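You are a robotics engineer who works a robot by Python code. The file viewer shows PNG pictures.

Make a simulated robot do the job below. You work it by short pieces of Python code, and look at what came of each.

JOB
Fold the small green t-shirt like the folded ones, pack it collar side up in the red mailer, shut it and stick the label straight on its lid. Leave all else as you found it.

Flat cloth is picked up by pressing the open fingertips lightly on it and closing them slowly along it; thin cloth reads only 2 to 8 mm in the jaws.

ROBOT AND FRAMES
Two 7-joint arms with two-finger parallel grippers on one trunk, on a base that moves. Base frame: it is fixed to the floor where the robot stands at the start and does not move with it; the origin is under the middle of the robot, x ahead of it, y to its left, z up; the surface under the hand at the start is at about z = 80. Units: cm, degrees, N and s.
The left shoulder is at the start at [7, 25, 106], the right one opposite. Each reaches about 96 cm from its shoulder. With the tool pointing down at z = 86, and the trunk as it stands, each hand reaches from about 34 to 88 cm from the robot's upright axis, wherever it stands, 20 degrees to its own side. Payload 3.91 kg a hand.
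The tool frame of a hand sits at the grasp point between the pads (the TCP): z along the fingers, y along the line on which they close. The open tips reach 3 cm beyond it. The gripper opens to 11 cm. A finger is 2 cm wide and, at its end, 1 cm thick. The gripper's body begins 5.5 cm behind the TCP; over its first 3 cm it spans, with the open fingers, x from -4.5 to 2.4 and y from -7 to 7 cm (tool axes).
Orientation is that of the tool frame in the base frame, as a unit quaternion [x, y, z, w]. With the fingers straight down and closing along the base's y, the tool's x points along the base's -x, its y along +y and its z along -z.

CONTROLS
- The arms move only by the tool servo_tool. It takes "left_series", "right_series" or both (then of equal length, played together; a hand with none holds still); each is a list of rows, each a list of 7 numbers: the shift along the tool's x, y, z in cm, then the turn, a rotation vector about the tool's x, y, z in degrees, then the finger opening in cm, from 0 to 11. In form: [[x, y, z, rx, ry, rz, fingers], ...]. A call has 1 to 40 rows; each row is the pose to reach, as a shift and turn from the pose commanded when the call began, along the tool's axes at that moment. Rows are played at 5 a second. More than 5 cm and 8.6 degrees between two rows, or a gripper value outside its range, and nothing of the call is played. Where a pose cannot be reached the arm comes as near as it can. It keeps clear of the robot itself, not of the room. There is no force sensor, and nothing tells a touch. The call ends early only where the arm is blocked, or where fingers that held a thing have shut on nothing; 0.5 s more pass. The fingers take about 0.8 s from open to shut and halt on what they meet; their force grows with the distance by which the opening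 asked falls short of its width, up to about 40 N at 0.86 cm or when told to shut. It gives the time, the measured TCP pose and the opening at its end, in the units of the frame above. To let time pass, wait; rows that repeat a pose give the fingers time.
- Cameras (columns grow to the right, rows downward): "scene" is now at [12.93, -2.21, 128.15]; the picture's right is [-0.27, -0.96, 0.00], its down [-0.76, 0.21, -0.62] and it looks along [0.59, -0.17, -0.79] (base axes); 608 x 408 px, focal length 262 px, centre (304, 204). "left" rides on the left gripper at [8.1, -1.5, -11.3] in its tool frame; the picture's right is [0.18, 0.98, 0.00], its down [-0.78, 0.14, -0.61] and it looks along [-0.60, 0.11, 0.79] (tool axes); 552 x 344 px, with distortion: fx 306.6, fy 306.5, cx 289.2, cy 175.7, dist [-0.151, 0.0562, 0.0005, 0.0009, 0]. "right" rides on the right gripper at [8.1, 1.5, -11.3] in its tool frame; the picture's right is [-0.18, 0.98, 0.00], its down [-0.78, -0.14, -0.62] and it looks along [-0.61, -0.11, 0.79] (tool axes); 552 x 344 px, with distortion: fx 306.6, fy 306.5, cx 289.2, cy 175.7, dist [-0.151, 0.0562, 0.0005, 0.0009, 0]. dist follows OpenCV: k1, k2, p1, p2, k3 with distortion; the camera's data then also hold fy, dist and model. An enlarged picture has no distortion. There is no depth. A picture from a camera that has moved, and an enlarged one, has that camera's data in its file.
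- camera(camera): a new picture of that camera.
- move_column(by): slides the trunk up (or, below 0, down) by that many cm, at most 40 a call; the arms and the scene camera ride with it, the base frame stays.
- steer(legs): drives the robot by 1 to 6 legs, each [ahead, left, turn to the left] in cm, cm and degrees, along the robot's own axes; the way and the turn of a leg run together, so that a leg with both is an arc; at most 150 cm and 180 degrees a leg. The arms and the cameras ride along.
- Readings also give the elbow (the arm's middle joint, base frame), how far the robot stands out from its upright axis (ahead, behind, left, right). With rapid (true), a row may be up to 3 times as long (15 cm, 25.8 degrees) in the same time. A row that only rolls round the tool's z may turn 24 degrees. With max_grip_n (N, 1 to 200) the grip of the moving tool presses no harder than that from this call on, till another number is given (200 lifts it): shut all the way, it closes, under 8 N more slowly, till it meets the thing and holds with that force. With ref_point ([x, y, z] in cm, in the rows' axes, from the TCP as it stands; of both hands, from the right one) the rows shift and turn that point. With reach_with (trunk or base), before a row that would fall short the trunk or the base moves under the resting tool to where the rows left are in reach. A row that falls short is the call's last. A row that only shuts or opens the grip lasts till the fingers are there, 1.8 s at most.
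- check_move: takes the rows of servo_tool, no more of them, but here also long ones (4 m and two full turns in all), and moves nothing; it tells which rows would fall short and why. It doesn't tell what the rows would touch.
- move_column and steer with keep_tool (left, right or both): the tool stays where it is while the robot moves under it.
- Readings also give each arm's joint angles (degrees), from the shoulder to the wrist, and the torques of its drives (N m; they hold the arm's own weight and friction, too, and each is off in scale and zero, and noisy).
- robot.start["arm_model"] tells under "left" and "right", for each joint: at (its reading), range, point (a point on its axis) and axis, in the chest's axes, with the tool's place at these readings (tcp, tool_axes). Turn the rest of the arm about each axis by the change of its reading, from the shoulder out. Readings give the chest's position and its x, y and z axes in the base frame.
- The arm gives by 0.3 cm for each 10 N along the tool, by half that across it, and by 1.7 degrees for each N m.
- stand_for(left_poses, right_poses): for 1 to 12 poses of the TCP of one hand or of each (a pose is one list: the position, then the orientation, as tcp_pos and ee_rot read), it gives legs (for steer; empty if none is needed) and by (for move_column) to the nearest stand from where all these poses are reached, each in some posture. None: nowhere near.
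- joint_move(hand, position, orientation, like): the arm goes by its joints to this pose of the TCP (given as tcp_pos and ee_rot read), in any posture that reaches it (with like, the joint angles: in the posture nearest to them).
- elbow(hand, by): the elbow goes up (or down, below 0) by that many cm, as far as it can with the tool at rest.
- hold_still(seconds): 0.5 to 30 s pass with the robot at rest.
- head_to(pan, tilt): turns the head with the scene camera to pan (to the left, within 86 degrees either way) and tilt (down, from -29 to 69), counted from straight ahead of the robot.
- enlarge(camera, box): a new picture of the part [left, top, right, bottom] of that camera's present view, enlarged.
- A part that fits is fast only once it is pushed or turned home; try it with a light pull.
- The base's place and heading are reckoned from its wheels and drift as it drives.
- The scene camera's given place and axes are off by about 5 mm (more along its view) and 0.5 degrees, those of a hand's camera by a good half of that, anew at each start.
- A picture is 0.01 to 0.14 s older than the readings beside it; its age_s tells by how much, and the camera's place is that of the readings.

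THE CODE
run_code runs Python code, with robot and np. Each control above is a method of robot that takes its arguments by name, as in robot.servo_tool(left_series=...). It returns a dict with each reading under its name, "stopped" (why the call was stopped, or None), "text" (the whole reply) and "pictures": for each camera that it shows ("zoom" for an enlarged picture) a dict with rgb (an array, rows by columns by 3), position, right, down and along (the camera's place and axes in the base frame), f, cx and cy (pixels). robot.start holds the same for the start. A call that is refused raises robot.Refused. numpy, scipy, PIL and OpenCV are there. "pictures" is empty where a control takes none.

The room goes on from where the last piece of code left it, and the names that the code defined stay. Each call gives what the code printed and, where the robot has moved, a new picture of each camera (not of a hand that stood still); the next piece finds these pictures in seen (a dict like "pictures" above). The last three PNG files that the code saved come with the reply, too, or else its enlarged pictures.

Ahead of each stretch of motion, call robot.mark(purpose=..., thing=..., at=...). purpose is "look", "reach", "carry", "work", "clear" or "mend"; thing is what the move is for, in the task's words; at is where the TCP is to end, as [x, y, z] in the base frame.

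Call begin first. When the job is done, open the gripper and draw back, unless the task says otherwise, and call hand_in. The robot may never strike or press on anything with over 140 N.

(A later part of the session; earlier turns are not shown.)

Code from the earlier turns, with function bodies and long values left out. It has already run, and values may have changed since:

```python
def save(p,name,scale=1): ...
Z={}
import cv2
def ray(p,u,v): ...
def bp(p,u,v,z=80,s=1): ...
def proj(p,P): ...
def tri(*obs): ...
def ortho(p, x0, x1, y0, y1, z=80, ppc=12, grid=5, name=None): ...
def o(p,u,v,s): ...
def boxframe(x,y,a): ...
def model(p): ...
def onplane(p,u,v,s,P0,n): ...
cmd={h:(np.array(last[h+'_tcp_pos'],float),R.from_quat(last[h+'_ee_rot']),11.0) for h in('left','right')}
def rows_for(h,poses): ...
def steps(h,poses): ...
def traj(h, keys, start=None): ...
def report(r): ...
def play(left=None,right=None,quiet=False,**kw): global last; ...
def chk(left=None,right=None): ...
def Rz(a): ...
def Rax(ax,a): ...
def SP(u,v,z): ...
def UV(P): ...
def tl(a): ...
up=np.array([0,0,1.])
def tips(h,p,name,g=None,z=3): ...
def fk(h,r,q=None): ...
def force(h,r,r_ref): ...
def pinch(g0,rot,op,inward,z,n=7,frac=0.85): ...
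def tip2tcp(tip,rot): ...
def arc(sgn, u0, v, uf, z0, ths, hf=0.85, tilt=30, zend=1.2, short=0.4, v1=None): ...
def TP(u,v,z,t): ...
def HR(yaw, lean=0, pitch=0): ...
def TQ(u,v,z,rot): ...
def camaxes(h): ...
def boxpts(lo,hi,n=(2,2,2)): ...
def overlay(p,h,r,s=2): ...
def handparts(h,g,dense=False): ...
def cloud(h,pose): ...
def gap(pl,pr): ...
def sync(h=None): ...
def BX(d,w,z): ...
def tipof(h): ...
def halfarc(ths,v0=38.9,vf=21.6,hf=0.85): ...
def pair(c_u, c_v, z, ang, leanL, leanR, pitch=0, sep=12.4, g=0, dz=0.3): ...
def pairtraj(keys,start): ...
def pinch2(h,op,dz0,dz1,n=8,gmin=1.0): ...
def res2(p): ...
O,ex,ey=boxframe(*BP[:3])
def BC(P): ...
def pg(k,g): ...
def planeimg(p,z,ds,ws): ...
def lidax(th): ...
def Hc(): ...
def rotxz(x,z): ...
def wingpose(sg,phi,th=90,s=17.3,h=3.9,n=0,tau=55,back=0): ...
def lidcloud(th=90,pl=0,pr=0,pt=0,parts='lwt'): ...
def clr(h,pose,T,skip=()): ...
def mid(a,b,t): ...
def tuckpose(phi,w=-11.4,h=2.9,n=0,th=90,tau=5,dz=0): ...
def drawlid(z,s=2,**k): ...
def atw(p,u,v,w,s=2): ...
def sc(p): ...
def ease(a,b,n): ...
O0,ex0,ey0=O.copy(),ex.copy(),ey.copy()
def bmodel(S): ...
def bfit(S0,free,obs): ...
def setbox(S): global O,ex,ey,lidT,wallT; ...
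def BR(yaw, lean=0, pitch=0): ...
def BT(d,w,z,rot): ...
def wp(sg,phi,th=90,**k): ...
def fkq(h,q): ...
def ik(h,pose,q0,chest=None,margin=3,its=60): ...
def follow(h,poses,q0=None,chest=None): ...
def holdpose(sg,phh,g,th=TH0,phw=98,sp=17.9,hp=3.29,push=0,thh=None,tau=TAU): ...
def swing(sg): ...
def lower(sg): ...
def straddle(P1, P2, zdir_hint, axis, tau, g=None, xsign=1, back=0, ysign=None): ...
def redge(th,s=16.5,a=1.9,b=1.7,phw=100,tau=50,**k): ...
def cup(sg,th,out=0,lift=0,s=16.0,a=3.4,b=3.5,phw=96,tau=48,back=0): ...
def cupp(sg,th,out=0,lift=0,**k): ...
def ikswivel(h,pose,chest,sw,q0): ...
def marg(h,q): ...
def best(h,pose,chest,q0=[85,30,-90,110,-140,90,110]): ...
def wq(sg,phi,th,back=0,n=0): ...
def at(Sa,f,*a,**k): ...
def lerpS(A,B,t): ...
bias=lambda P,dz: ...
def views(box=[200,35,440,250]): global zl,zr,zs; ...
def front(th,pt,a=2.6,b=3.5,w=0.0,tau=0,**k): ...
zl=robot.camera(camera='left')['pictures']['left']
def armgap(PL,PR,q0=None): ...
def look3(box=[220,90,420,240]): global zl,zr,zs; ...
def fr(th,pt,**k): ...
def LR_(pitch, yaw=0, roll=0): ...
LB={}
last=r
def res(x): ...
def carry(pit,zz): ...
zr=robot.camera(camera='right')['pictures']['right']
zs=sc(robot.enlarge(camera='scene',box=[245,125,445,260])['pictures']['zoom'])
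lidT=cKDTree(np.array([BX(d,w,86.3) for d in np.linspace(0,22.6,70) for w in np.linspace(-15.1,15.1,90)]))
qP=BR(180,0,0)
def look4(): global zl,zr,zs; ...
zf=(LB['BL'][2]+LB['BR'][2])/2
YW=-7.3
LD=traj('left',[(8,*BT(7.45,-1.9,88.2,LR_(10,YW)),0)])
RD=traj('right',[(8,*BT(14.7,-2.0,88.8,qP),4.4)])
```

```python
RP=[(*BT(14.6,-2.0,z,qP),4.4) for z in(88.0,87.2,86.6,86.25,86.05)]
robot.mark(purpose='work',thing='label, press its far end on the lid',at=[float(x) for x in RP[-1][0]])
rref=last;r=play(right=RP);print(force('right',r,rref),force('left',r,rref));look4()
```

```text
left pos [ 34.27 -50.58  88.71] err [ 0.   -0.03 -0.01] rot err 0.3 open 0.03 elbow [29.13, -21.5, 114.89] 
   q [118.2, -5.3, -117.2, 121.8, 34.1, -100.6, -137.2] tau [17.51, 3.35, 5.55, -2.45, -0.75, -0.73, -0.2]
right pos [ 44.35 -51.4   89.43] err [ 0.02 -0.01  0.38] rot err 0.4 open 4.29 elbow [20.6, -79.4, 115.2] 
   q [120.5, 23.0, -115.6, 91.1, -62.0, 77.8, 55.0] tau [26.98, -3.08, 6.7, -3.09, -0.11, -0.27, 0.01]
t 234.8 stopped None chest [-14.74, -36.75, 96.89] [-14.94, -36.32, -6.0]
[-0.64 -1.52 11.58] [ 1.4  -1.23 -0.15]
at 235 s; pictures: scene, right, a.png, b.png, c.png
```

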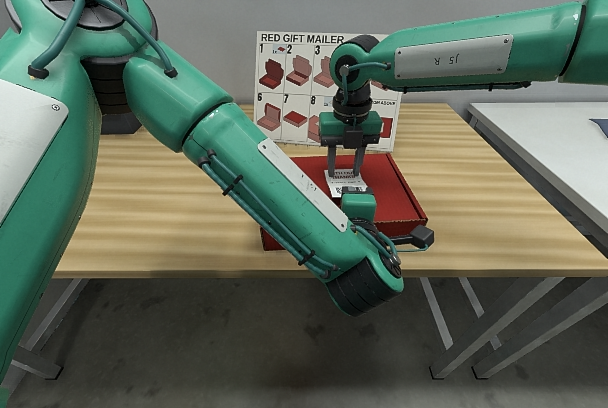

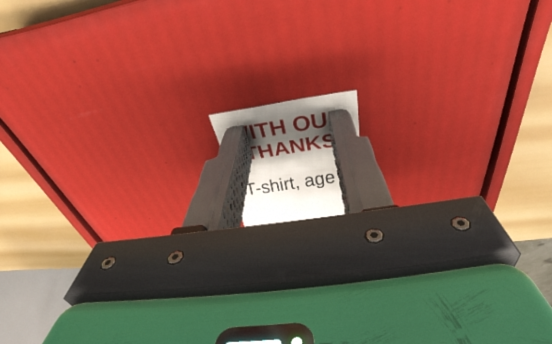

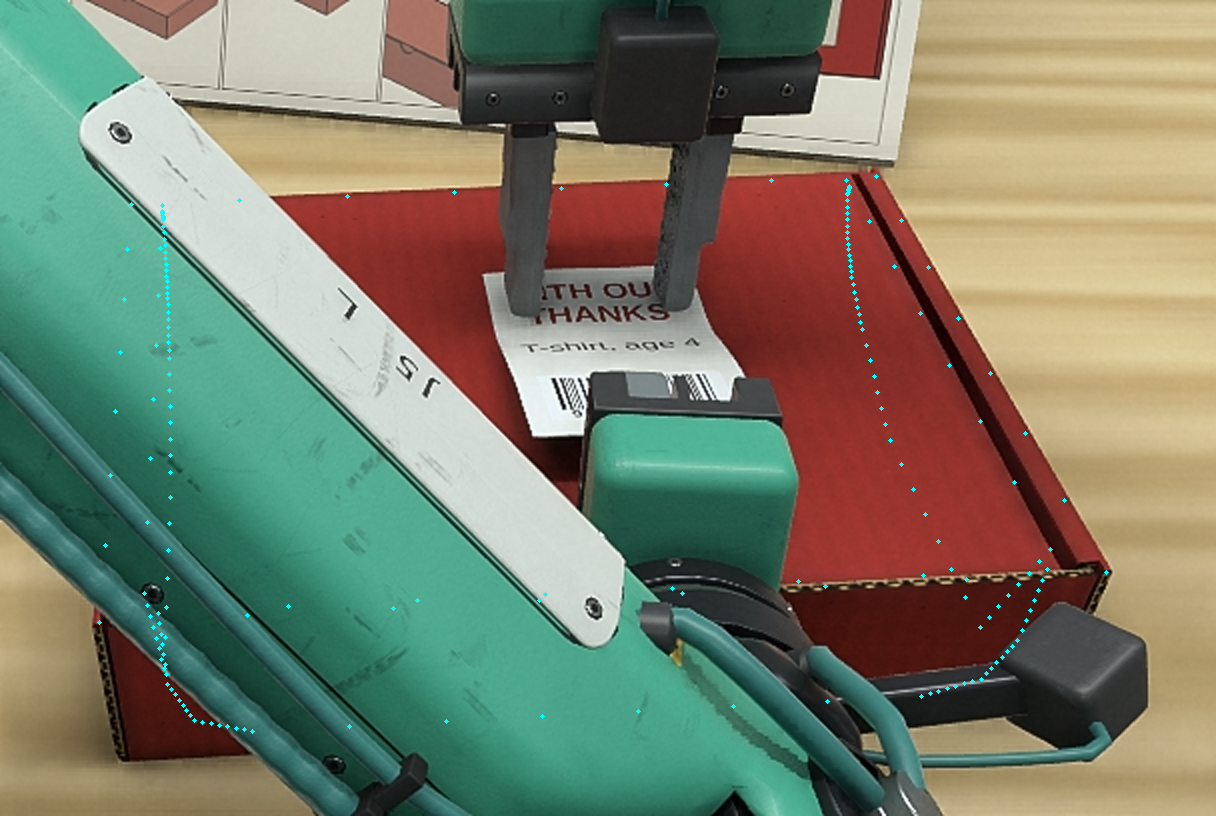

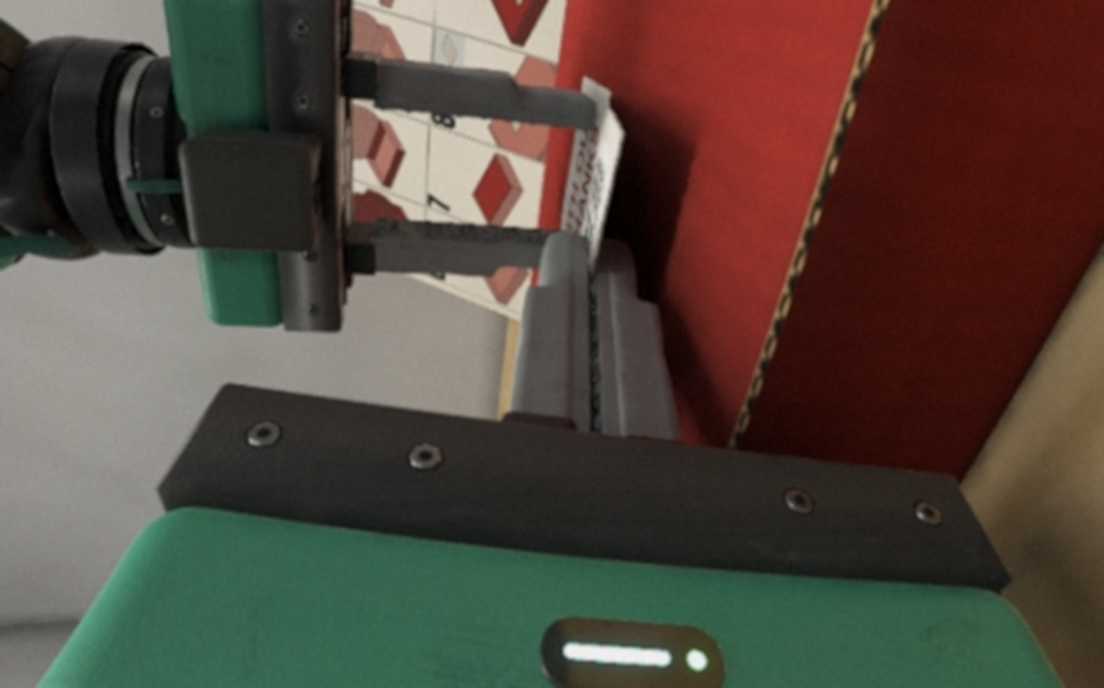

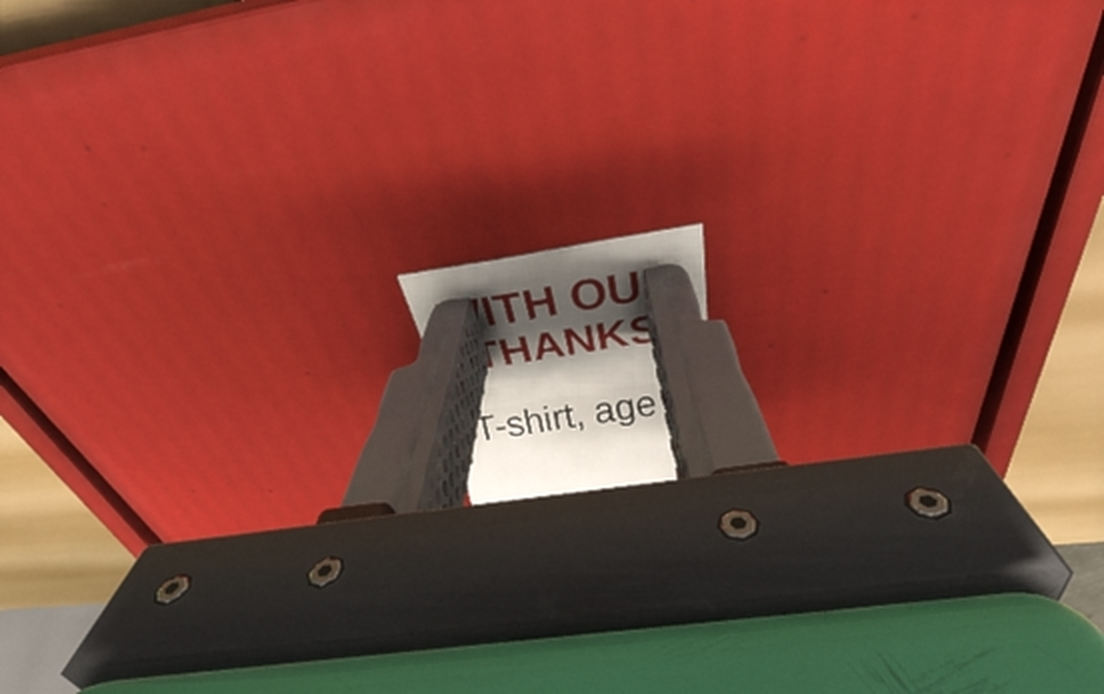

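```python
p,q,g=cmd['left']
st=(p+up*0.45,q,1.4)
LW=[(p+up*0.25,q,0.7),st,st]+traj('left',[(5,*BT(3.6,-1.6,88.9,LR_(10,YW)),1.4),(4,*BT(2.6,3.5,92.5,LR_(8,-10)),1.4),(8,*BT(6,26,96,LR_(4,-12)),2)],start=st)
fl=follow('left',LW)
for P,f in zip(LW,fl): print(BC(P[0]+3*P[1].apply([0,0,1])).round(1),f[0].round(0),round(f[1],2),clr('left',bias(P,-0.2),lidT),gap(P,cmd['right'])[0])
print(steps('left',LW));chk(left=LW)
```

```text
[ 7.4 -1.9 88.4] [ 118.   -5. -117.  121.   34. -100. -138.] 0.0 (0.52, 'f1') 5.89
[ 7.4 -1.9 88.6] [ 118.   -5. -117.  121.   34. -100. -138.] 0.0 (0.38, 'f1') 5.59
[ 7.4 -1.9 88.6] [ 118.   -5. -117.  121.   34. -100. -138.] 0.0 (0.38, 'f1') 5.59
[ 6.9 -1.9 88.7] [ 119.   -5. -117.  122.   35. -101. -138.] 0.0 (0.41, 'f1') 5.82
[ 6.  -1.8 88.7] [ 119.   -6. -116.  123.   35. -102. -137.] 0.0 (0.44, 'f1') 6.27
[ 5.  -1.8 88.8] [ 119.   -6. -115.  124.   36. -103. -137.] 0.0 (0.5, 'f1') 6.85
[ 4.1 -1.7 88.8] [ 119.   -7. -115.  125.   37. -105. -136.] 0.0 (0.56, 'f1') 7.42
[ 3.6 -1.6 88.9] [ 119.   -7. -114.  125.   37. -105. -136.] 0.0 (0.63, 'f1') 7.78
[ 3.3 -1.  89.4] [ 119.   -6. -114.  127.   37. -106. -136.] 0.0 (1.14, 'f1') 7.74
[ 3.   0.2 90.4] [ 121.   -4. -114.  129.   37. -106. -136.] 0.0 (2.17, 'f1') 7.48
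[ 2.7  1.8 91.6] [ 122.   -2. -114.  132.   36. -105. -136.] 0.0 (3.33, 'f1') 7.45
[ 2.6  3.5 92.5] [ 124.    1. -114.  135.   35. -105. -136.] 0.0 (4.22, 'f1') 7.68
[ 2.7  5.7 93.1] [ 125.    4. -115.  138.   33. -104. -136.] 0.0 (4.78, 'f1') 8.24
[ 3.   8.6 93.7] [ 121.   11. -114.  141.   28. -106. -142.] 0.55 (5.32, 'f1') 9.65
[ 3.5 12.  94.2] [ 101.   21.  -99.  141.   14. -112. -166.] 2.45 (5.74, 'body') 11.15
[ 4.1 15.6 94.7] [ 100.   27.  -98.  141.   13. -108. -169.] 4.28 (5.99, 'body') 13.33
[ 4.7 19.1 95.2] [ 103.   34. -100.  141.   13. -101. -169.] 5.86 (6.68, 'body') 15.94
[ 5.3 22.2 95.5] [ 106.   42. -104.  141.   12.  -91. -169.] 7.01 (8.52, 'body') 18.51
[ 5.7 24.6 95.8] [ 111.   49. -109.  141.   11.  -81. -169.] 7.6 (10.4, 'body') 20.62
[ 6. 26. 96.] [ 114.   54. -113.  141.   10.  -74. -169.] 7.76 (11.63, 'body') 21.91
(np.float64(3.6813165553665312), np.float64(1.1142622491510832))
left hand would fall short: row 15, 16, 17, 18, 19, 20 (row 15: joint 4 at its end (1 is at the shoulder); short by 2.1 cm and 0.0 degrees; the last pose is in reach with the trunk moved by -20.0 cm; with reach_with the robot looks for a place from which the rows are in reach)
at 235 s; pictures: scene
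```

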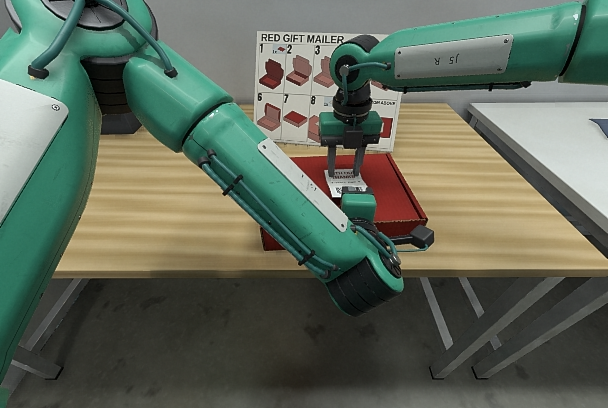

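```python
LW=[(p+up*0.25,q,0.7),st,st]+traj('left',[(5,*BT(3.6,-1.6,88.9,LR_(10,YW)),1.4),(4,*BT(3.6,2.5,93.0,LR_(9,-9)),1.4),(4,*BT(10,12,95.5,LR_(6,-10)),1.6),(6,*BT(21,31,96,LR_(3,-10)),2)],start=st)
fl=follow('left',LW)
cl_=[clr('left',bias(P,-0.2),lidT)[0] for P in LW];gp=[gap(P,cmd['right'])[0] for P in LW];print(cl_,min(gp),max(f[1] for f in fl),fl[-1][0].round(0),steps('left',LW))
t=robot.check_move(left_series=rows_for('left',LW))['text'];print(t)
assert 'every row' in t and min(cl_)>0.3 and min(cl_[9:])>1.5 and min(gp)>3
robot.mark(purpose='clear',thing='label',at=[float(x) for x in LW[-1][0]])
r=play(left=LW);look4()
```

```text
[0.52, 0.38, 0.38, 0.4, 0.44, 0.49, 0.56, 0.63, 1.18, 2.34, 3.67, 4.72, 5.18, 4.23, 3.75, 3.92, 3.96, 4.98, 7.96, 10.67, 12.48, 13.67] 5.59 0.00262814625213126 [ 135.   51. -144.  130.   -2.  -60. -149.] (np.float64(4.506943251054341), np.float64(0.8945464841533172))
every row is in reach
left pos [ 49.01 -18.07  96.15] err [ 0.02 -0.05 -0.01] rot err 0.2 open 2.05 elbow [16.8, 17.5, 111.3] 
   q [130.3, 55.2, -136.6, 130.8, -0.5, -59.8, -155.7] tau [14.73, -7.33, 7.15, -1.63, -0.74, -0.57, -0.1]
right pos [ 44.35 -51.29  89.41] err [0.02 0.1  0.36] rot err 0.4 open 4.32 elbow [20.6, -79.29, 115.22] 
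   q [120.6, 22.8, -115.7, 91.0, -62.0, 78.0, 55.0] tau [28.06, -3.99, 7.01, -3.23, 0.07, -0.36, 0.15]
t 240.1 stopped None chest [-14.77, -36.63, 96.83] [-14.95, -36.31, -6.0]
at 240 s; pictures: scene, left, a.png, b.png, c.png
```

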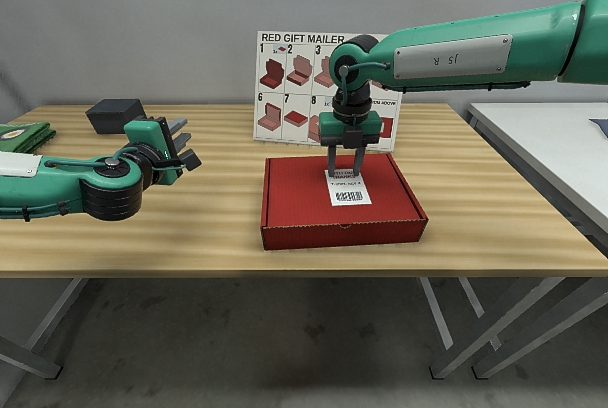

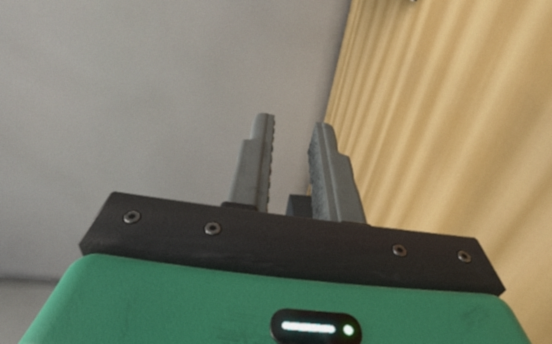

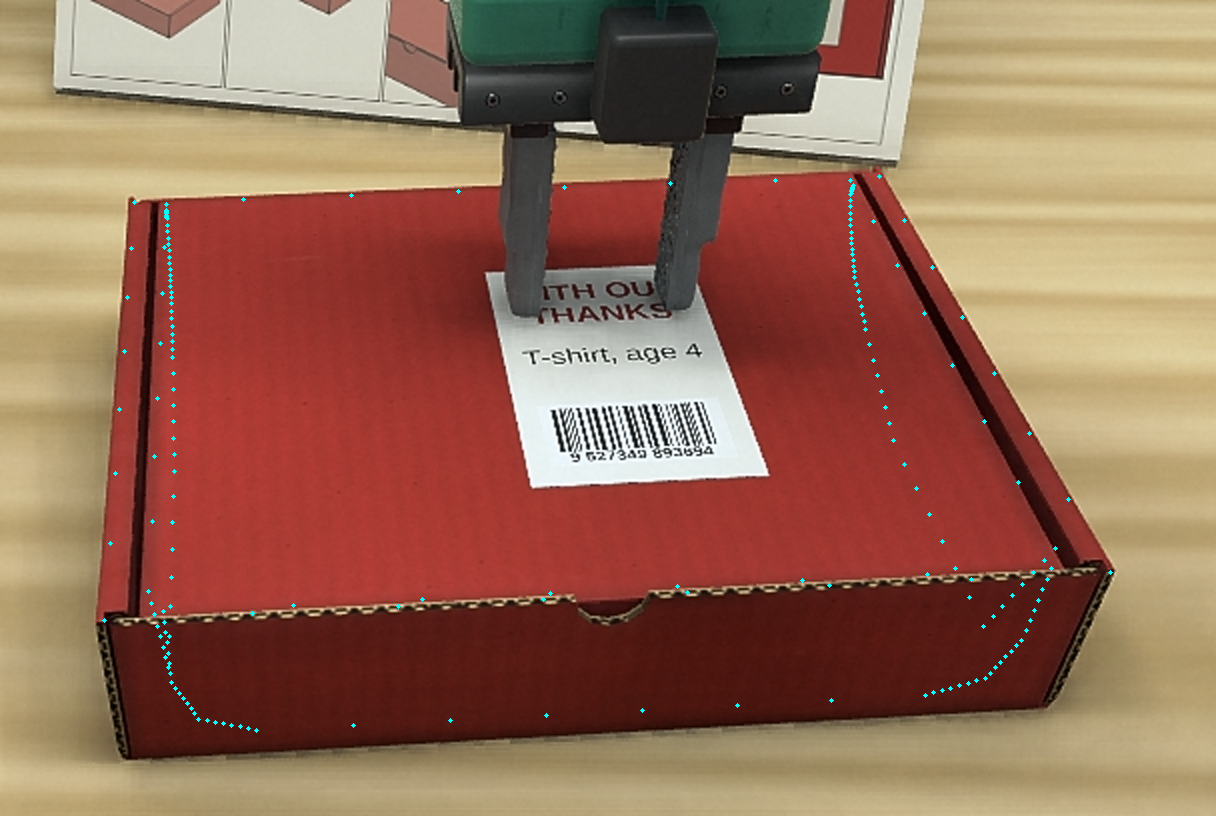

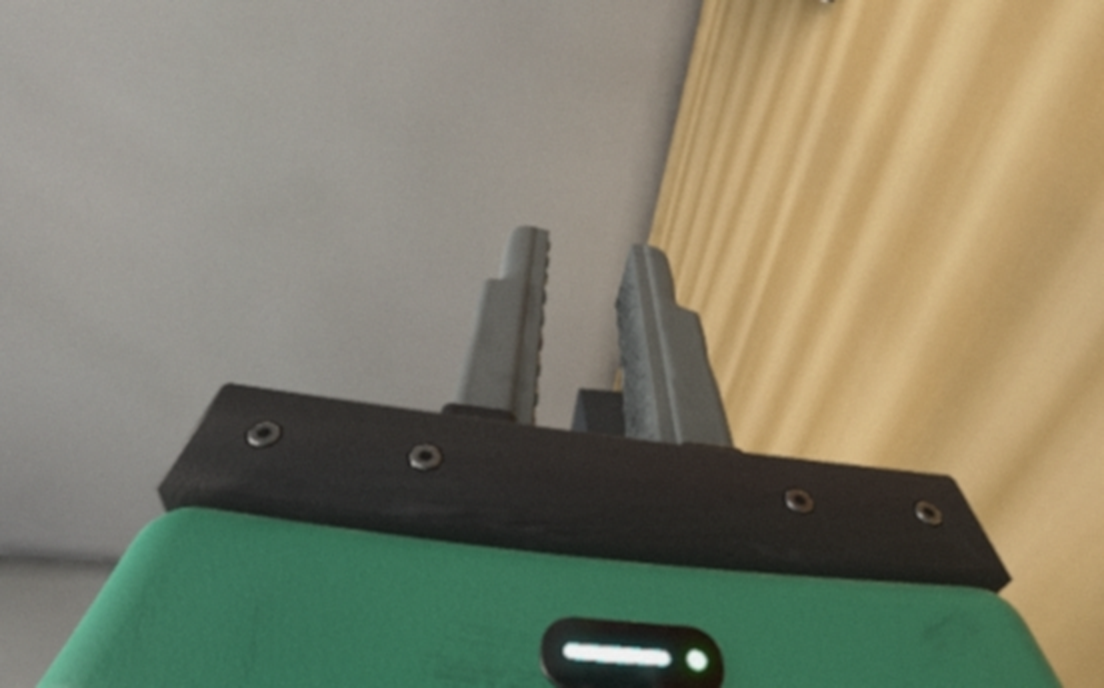

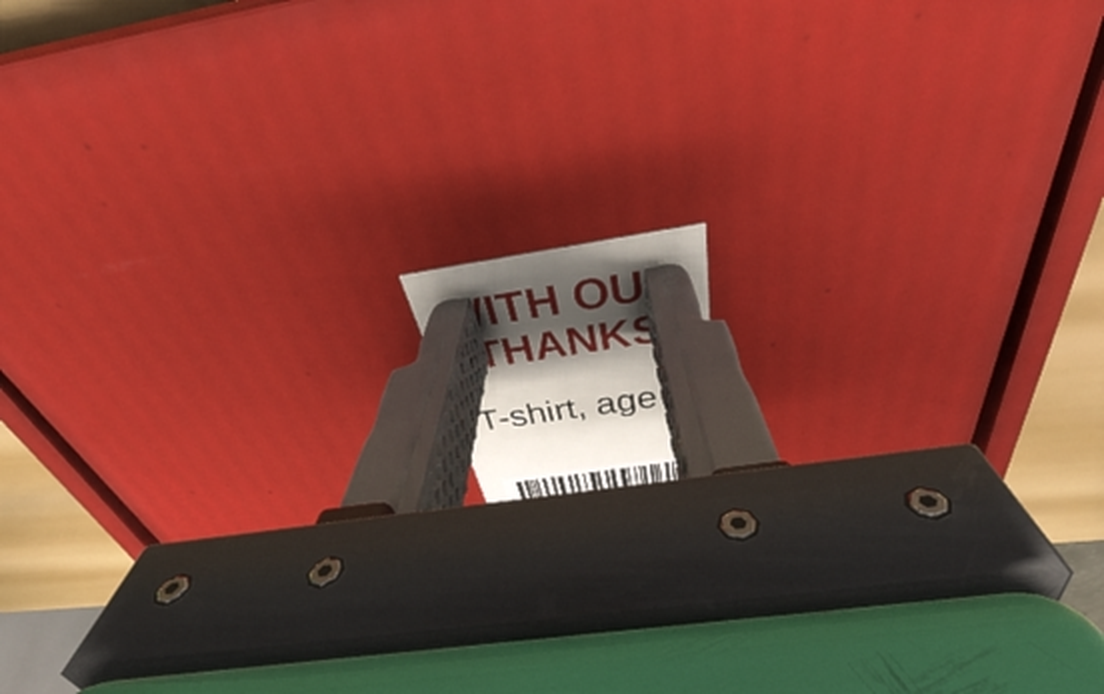

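```python
def dab(d0,d1,zp):
    return [(*BT(d,-2.0,z,qP),4.4) for d,z in((d0,86.8),(d0+(d1-d0)*0.2,87.5),(d0+(d1-d0)*0.55,87.7),(d0+(d1-d0)*0.9,87.3),(d1,86.7),(d1,86.3),(d1,zp),(d1,zp))]
robot.mark(purpose='work',thing='label, press it on the lid',at=[float(x) for x in BT(6.9,-2,85.9,qP)[0]])
rr0=rref
r=play(right=dab(14.6,10.8,85.95),quiet=True);print(force('right',r,rr0),BC(np.array(r['right_tcp_pos']))[2]-3)
r=play(right=dab(10.8,6.9,85.85));print(force('right',r,rr0),BC(np.array(r['right_tcp_pos']))[2]-3)
look4()
save(Z['box'],'b.png',2);print(Z['box']['position'])
```

```text
[-2.64 -3.65 15.9 ] 86.36
left pos [ 48.93 -18.11  96.18] err [-0.06 -0.09  0.02] rot err 0.3 open 2.05 elbow [16.8, 17.5, 111.3] 
   q [130.3, 55.2, -136.6, 130.9, -0.5, -59.9, -155.7] tau [14.78, -7.45, 6.83, -1.7, -0.89, -0.49, -0.05]
right pos [ 36.64 -50.98  89.27] err [0.01 0.13 0.42] rot err 0.4 open 4.35 elbow [17.91, -81.99, 116.88] 
   q [124.7, 27.5, -115.6, 106.1, -62.6, 75.1, 64.2] tau [24.37, -4.66, 6.41, -3.21, 0.08, -0.37, 0.14]
t 243.5 stopped None chest [-14.8, -36.61, 96.88] [-14.94, -36.31, -6.0]
[-3.19 -5.71 18.06] 86.27
[ 12.93  -2.21 128.15]
at 244 s; pictures: scene, right, a.png, c.png, b.png
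```

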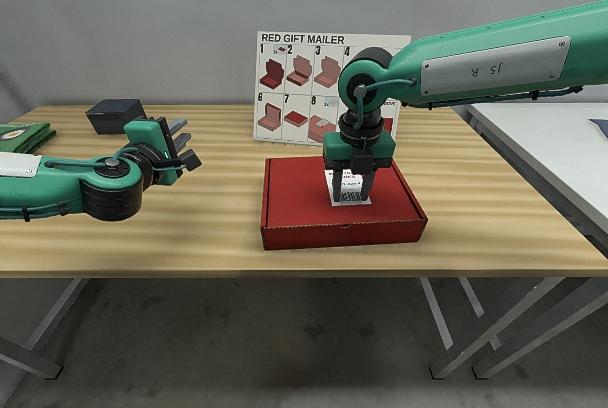

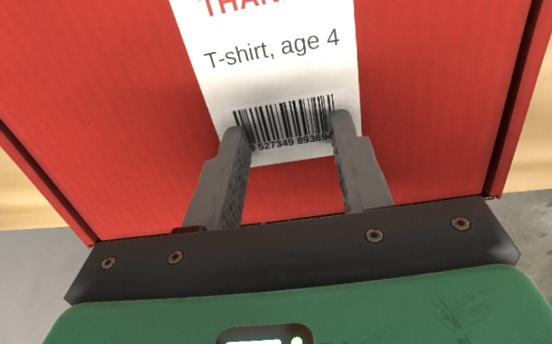

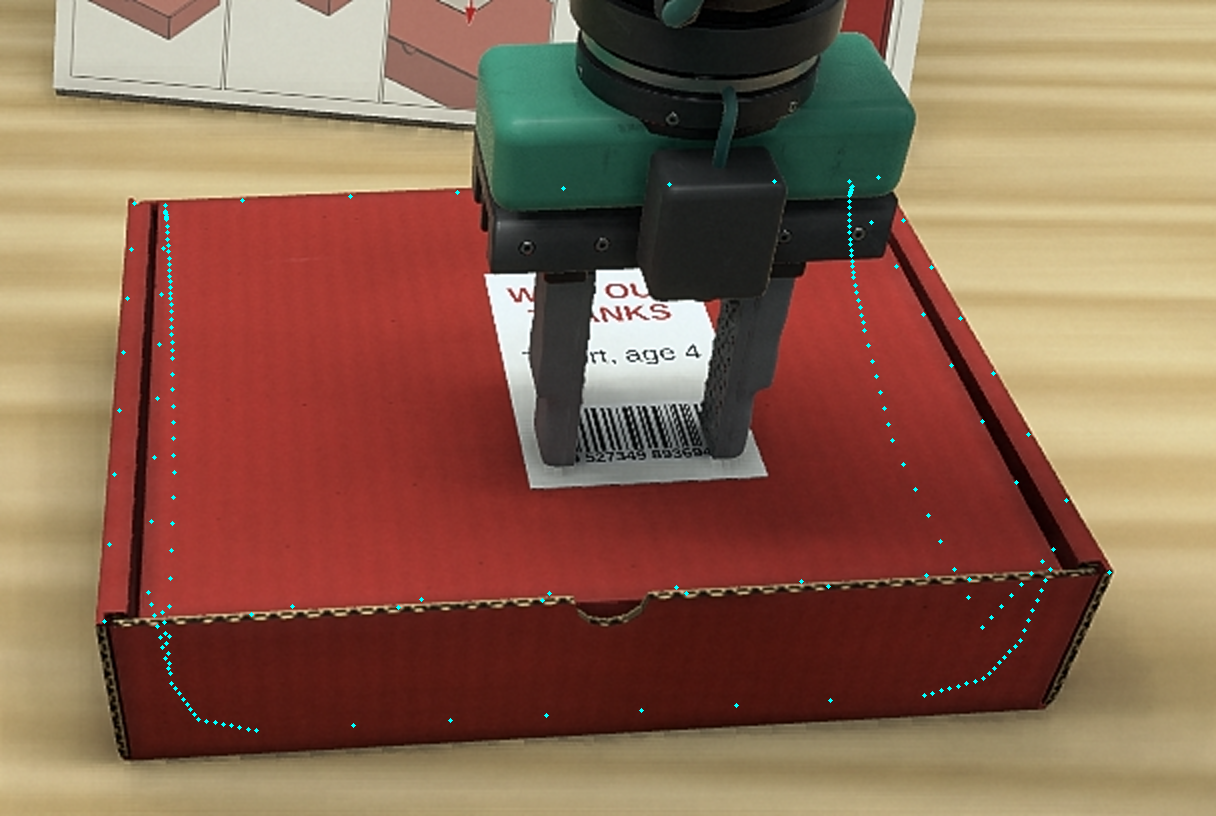

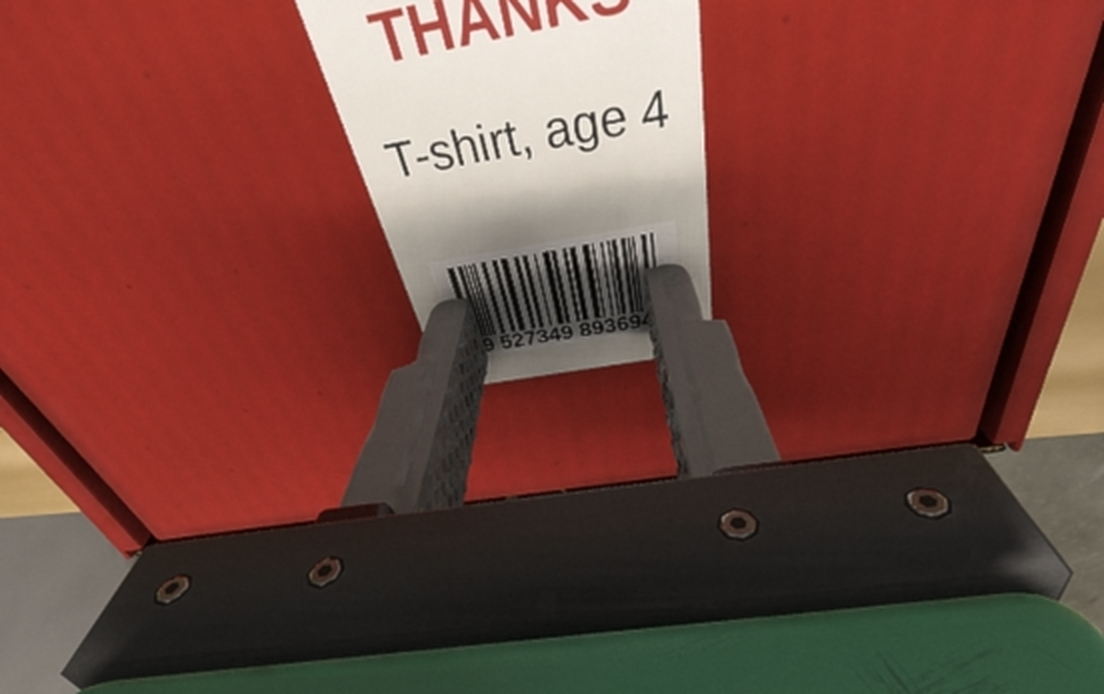

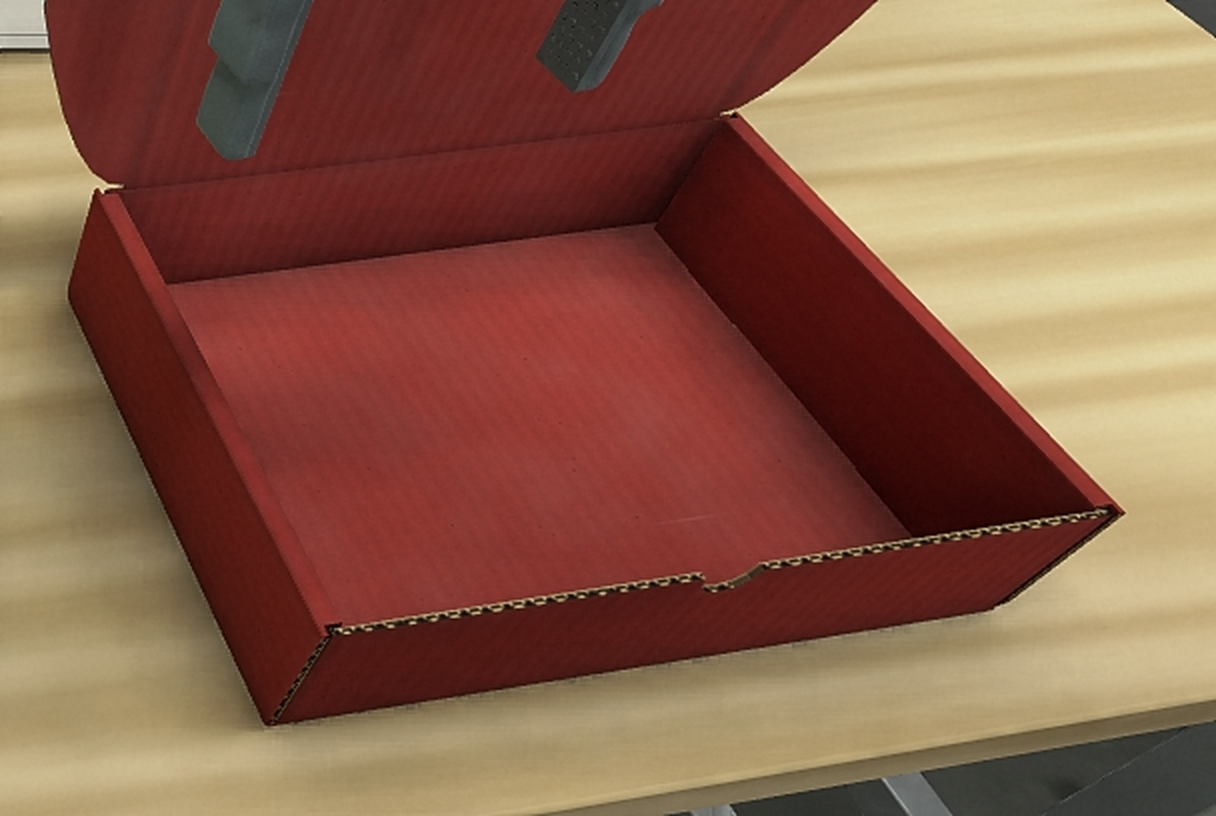

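```python
b0=[bp(Z['box'],268,726,80,2),bp(Z['box'],997,609,80,2)];d0=[bp(Z['label'],400,720,80,2),bp(Z['label'],916,657,80,2)]
zd=sc(robot.enlarge(camera='scene',box=[40,80,160,160])['pictures']['zoom']);save(zd,'a.png',2)
b1=[bp(zs,123,760,80,2),bp(zs,1046,708,80,2)];d1=[bp(zd,583,548,80,2),bp(zd,951,543,80,2)]
E=np.c_[ex0,ey0]
print('start: box front mid',((b0[0]+b0[1])/2-O0)@E,'dispenser',((d0[0]+d0[1])/2-O0)@E,'yaw',np.degrees(np.arctan2(*((b0[0]-b0[1])@E*[-1,1]))))
print('now:   box front mid',((b1[0]+b1[1])/2-O0)@E,'dispenser',((d1[0]+d1[1])/2-O0)@E,'yaw',np.degrees(np.arctan2(*((b1[0]-b1[1])@E*[-1,1]))))
save(robot.start['pictures']['scene'],'b.png',2)
```

```text
start: box front mid [ 0.56 -0.48] dispenser [47.96 64.05] yaw -0.3100490803084371
now:   box front mid [ 0.16 -4.35] dispenser [47.32 64.53] yaw 3.7001448549906257
at 244 s; pictures: a.png, b.png
```

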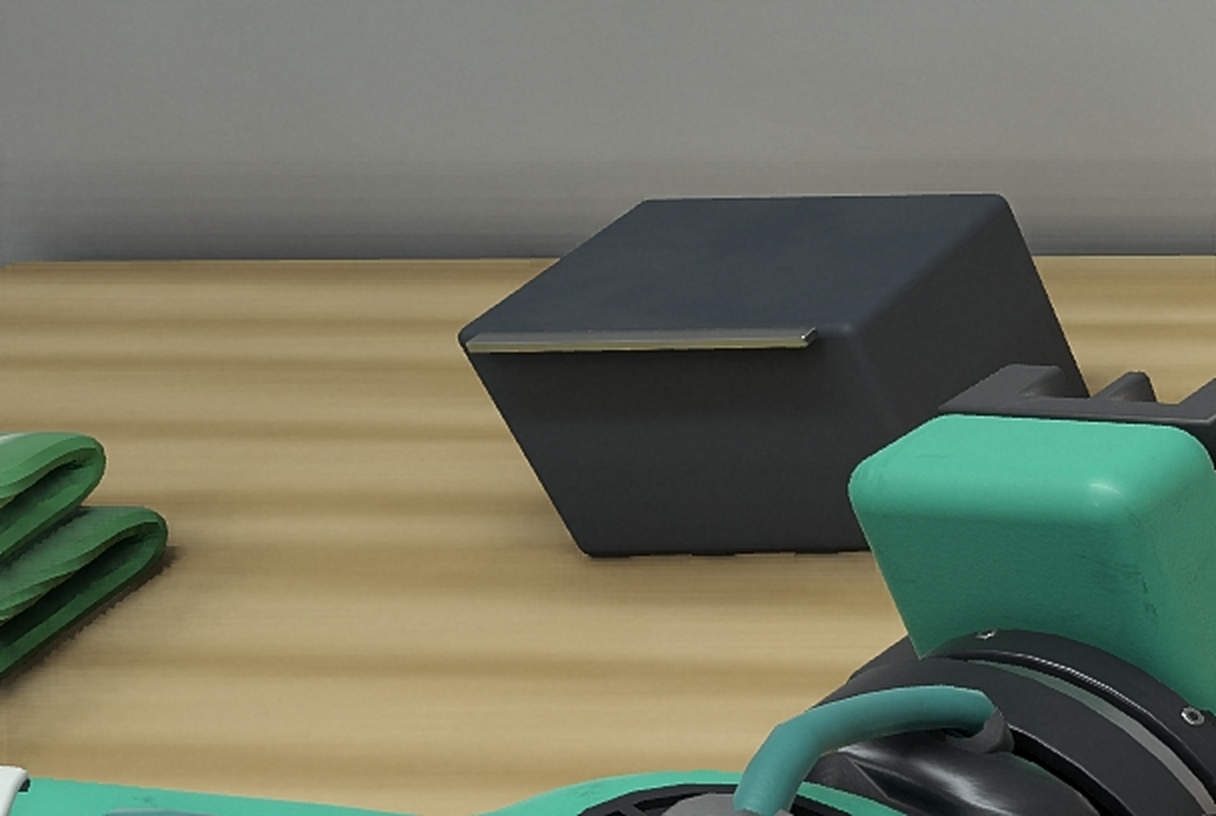

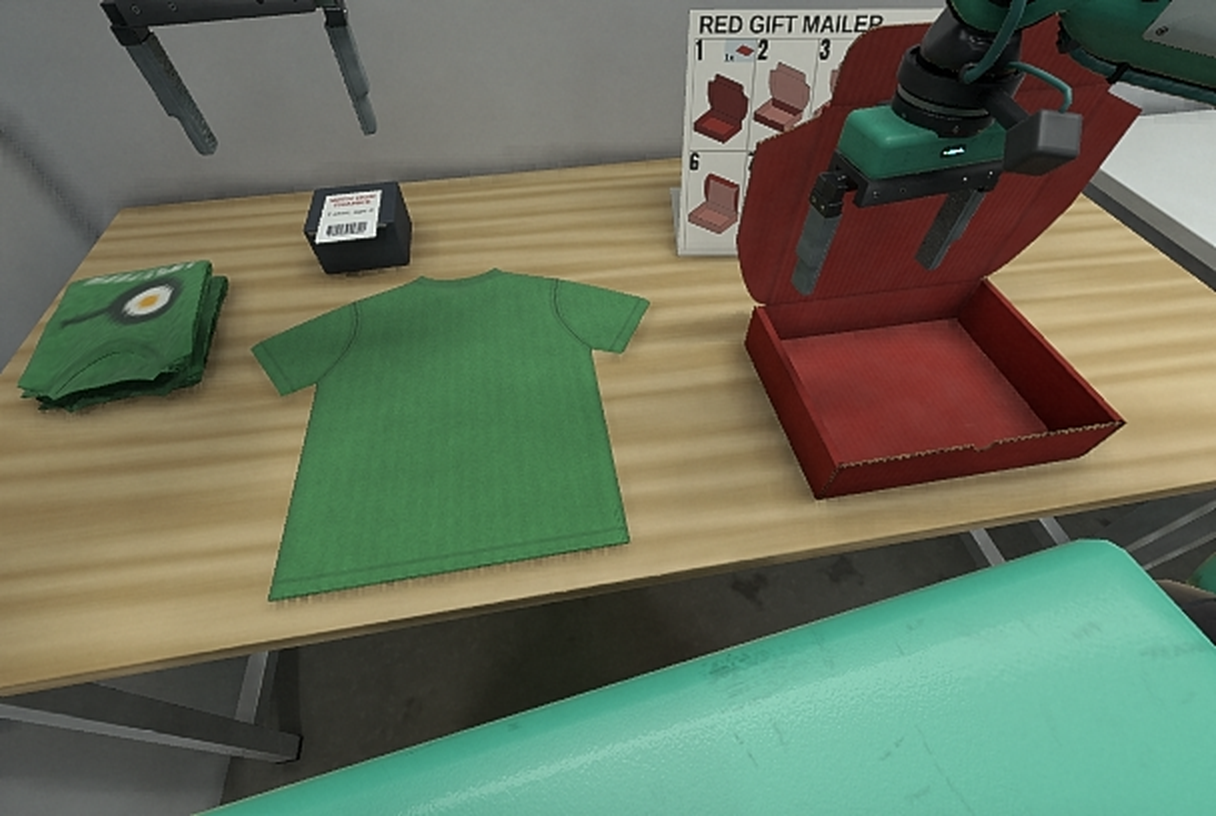

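```python
RW=traj('right',[(3,*BT(6.9,-2.0,88.5,qP),4.4),(9,*BT(2,-24,100,Rax(ey,-6)*Rax(ex,10)*qP),9)])
p,q,g=cmd['left'];LO=[(p,q,x) for x in np.linspace(g,9,13)[1:]]
t=robot.check_move(right_series=rows_for('right',RW))['text'];print(t,steps('right',RW));assert 'every row' in t
robot.mark(purpose='clear',thing='label and mailer',at=[float(x) for x in RW[-1][0]])
r=play(left=LO,right=RW)
zs=sc(robot.enlarge(camera='scene',box=[245,130,445,265])['pictures']['zoom']);save(zs,'a.png',2)
zz=sc(robot.enlarge(camera='scene',box=[300,155,400,222])['pictures']['zoom']);save(zz,'b.png',2)
zr=robot.camera(camera='right')['pictures']['right'];save(zr,'c.png',2)
```

```text
every row is in reach (np.float64(3.964004013343323), np.float64(1.840572789843843))
left pos [ 48.98 -18.05  96.17] err [-0.01 -0.03  0.01] rot err 0.2 open 9.04 elbow [16.7, 17.61, 111.2] 
   q [130.2, 55.5, -136.6, 130.9, -0.6, -59.5, -155.6] tau [15.4, -6.89, 6.93, -1.9, -0.9, -0.39, -0.17]
right pos [ 30.62 -73.45 102.9 ] err [ 0.01 -0.02 -0.04] rot err 0.2 open 8.99 elbow [-0.4, -98.01, 111.89] 
   q [139.4, 62.3, -112.4, 108.6, -58.5, 92.8, 41.6] tau [20.27, -14.33, 9.19, -4.53, -0.09, -0.32, 0.06]
t 247.1 stopped None chest [-14.79, -36.69, 96.96] [-14.95, -36.31, -6.0]
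at 247 s; pictures: scene, right, left, a.png, b.png, c.png
```

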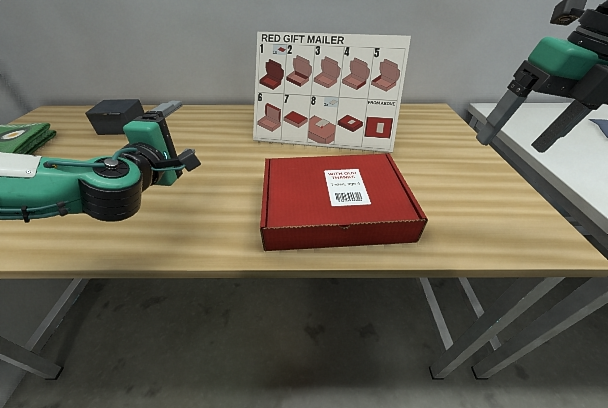

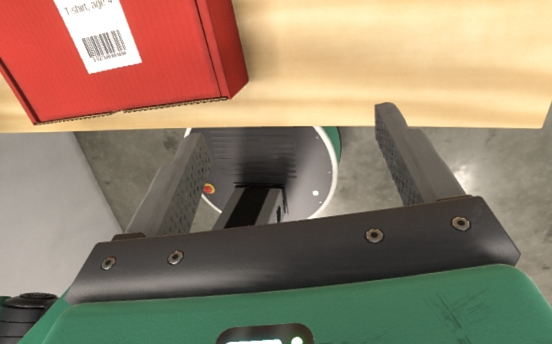

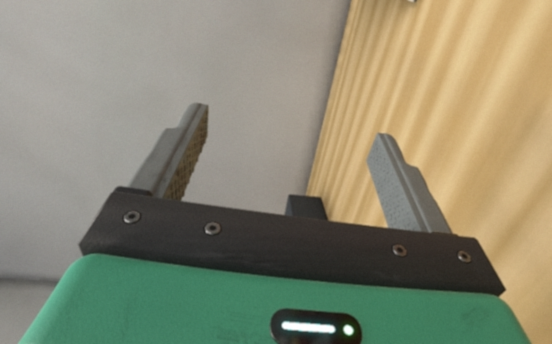

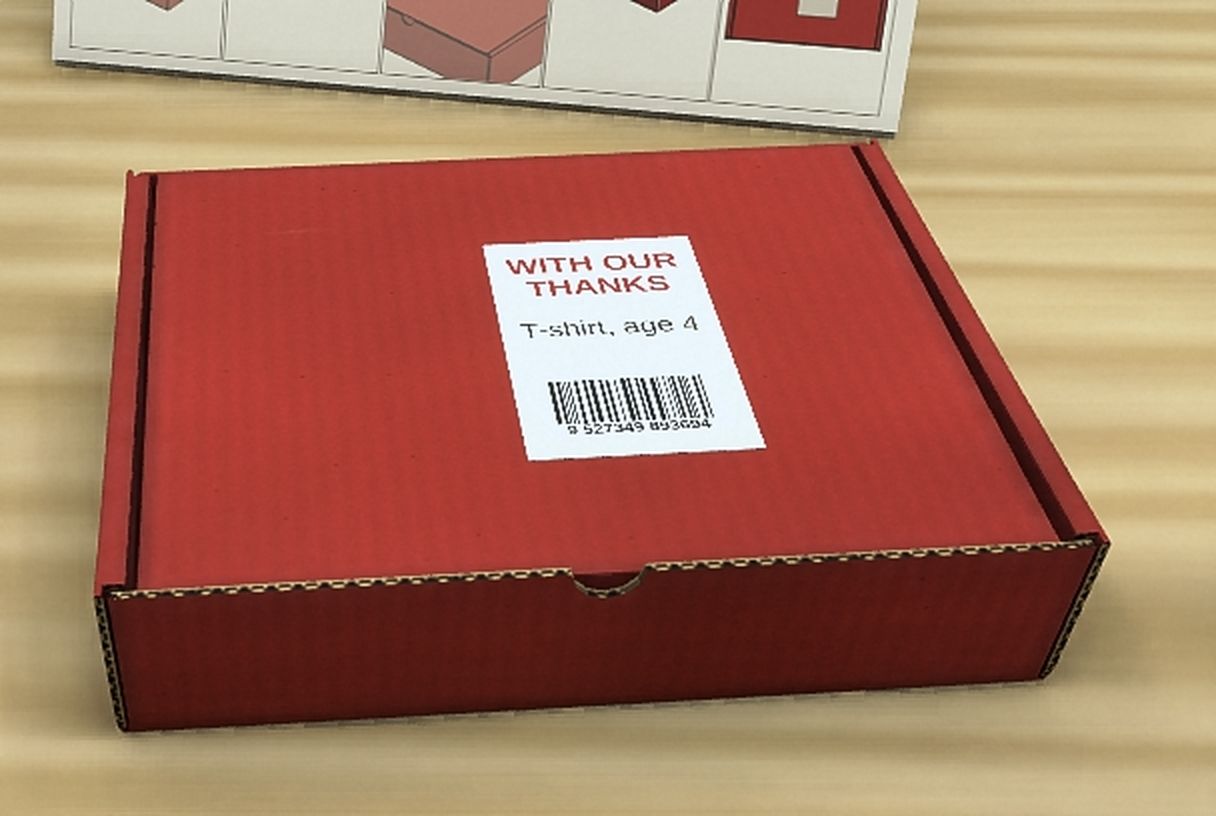

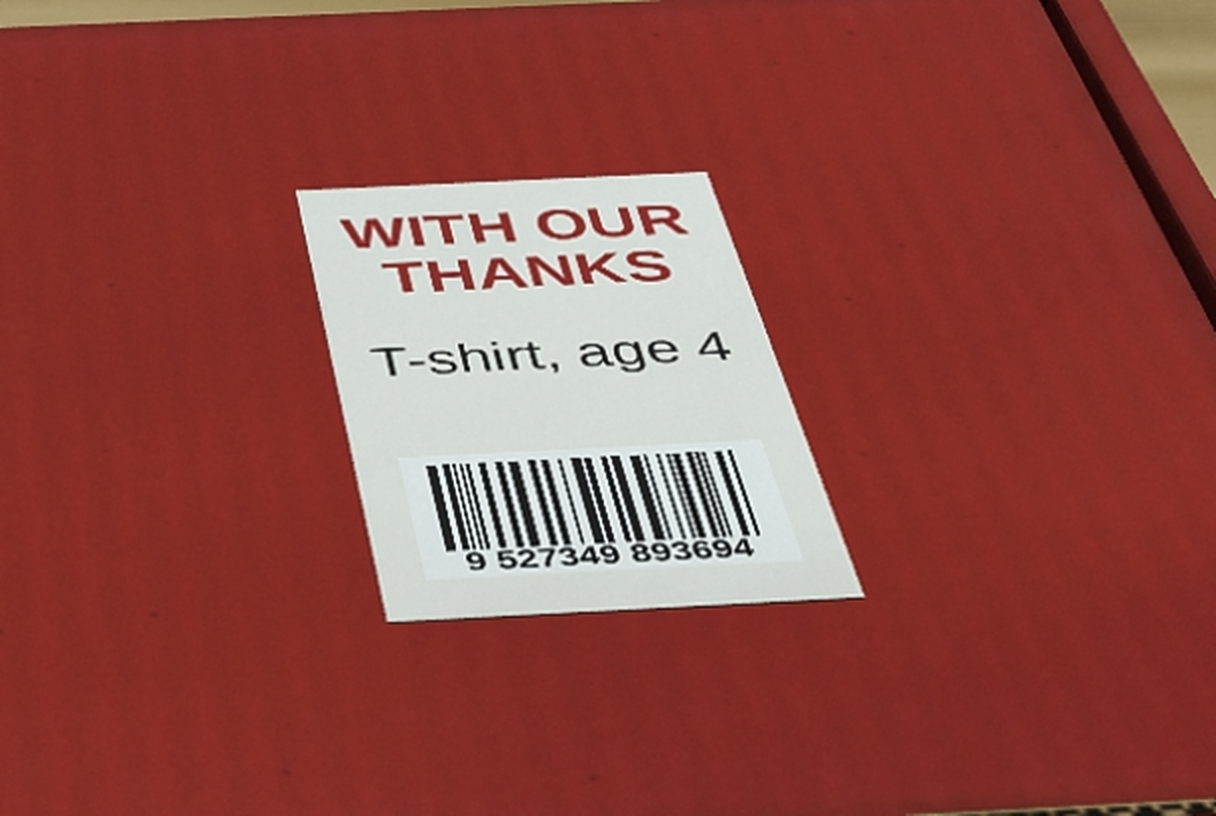

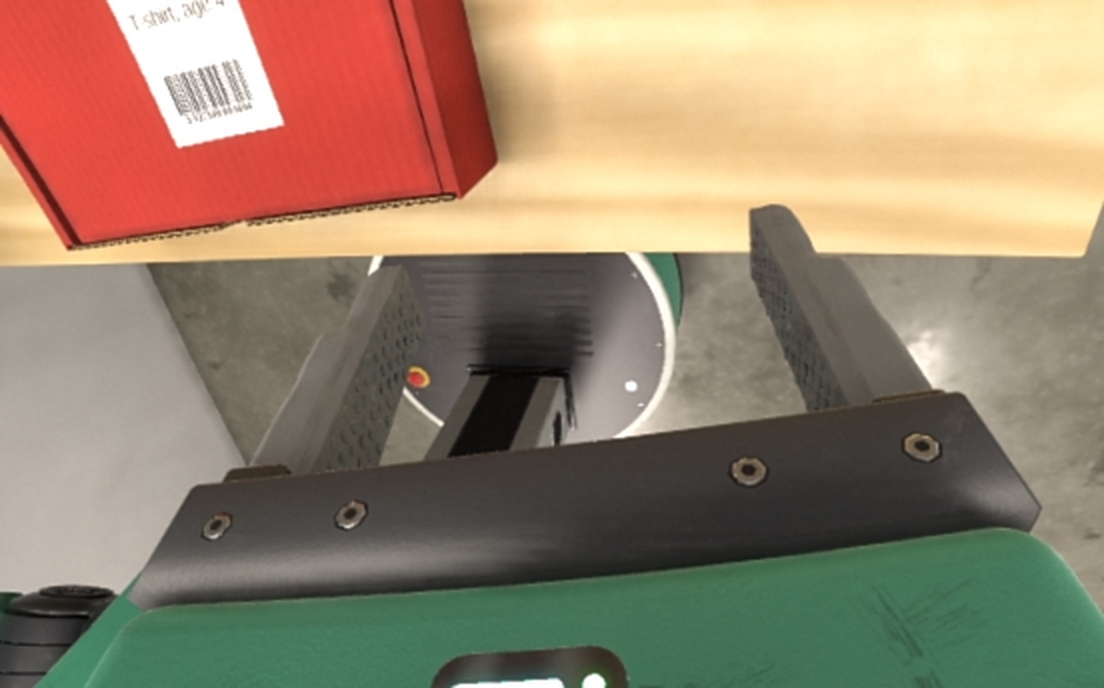

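```python
Hm=cv2.getPerspectiveTransform(np.float32([(94,597),(127,174),(878,141),(1110,543)]),np.float32([(0,15.15),(22.6,15.15),(22.6,-15.15),(0,-15.15)]))
Q=cv2.perspectiveTransform(np.float32([[(528,460),(483,244),(689,236),(766,447)]]),Hm)[0];print(Q.round(2),Q.mean(0))
print('skew',[round(float((np.degrees(np.arctan2(*(Q[(i+1)%4]-Q[i])[::-1]))+45)%90-45),1) for i in range(4)])
```

```text
[[ 4.89  1.66]
 [16.74  1.64]
 [16.65 -6.11]
 [ 4.93 -6.01]] [10.8  -2.21]
skew [-0.1, -0.7, -0.5, 0.3]
at 247 s; pictures: none, as the robot has not moved
```

Request:
hand_in()

```text
Handed in.
```

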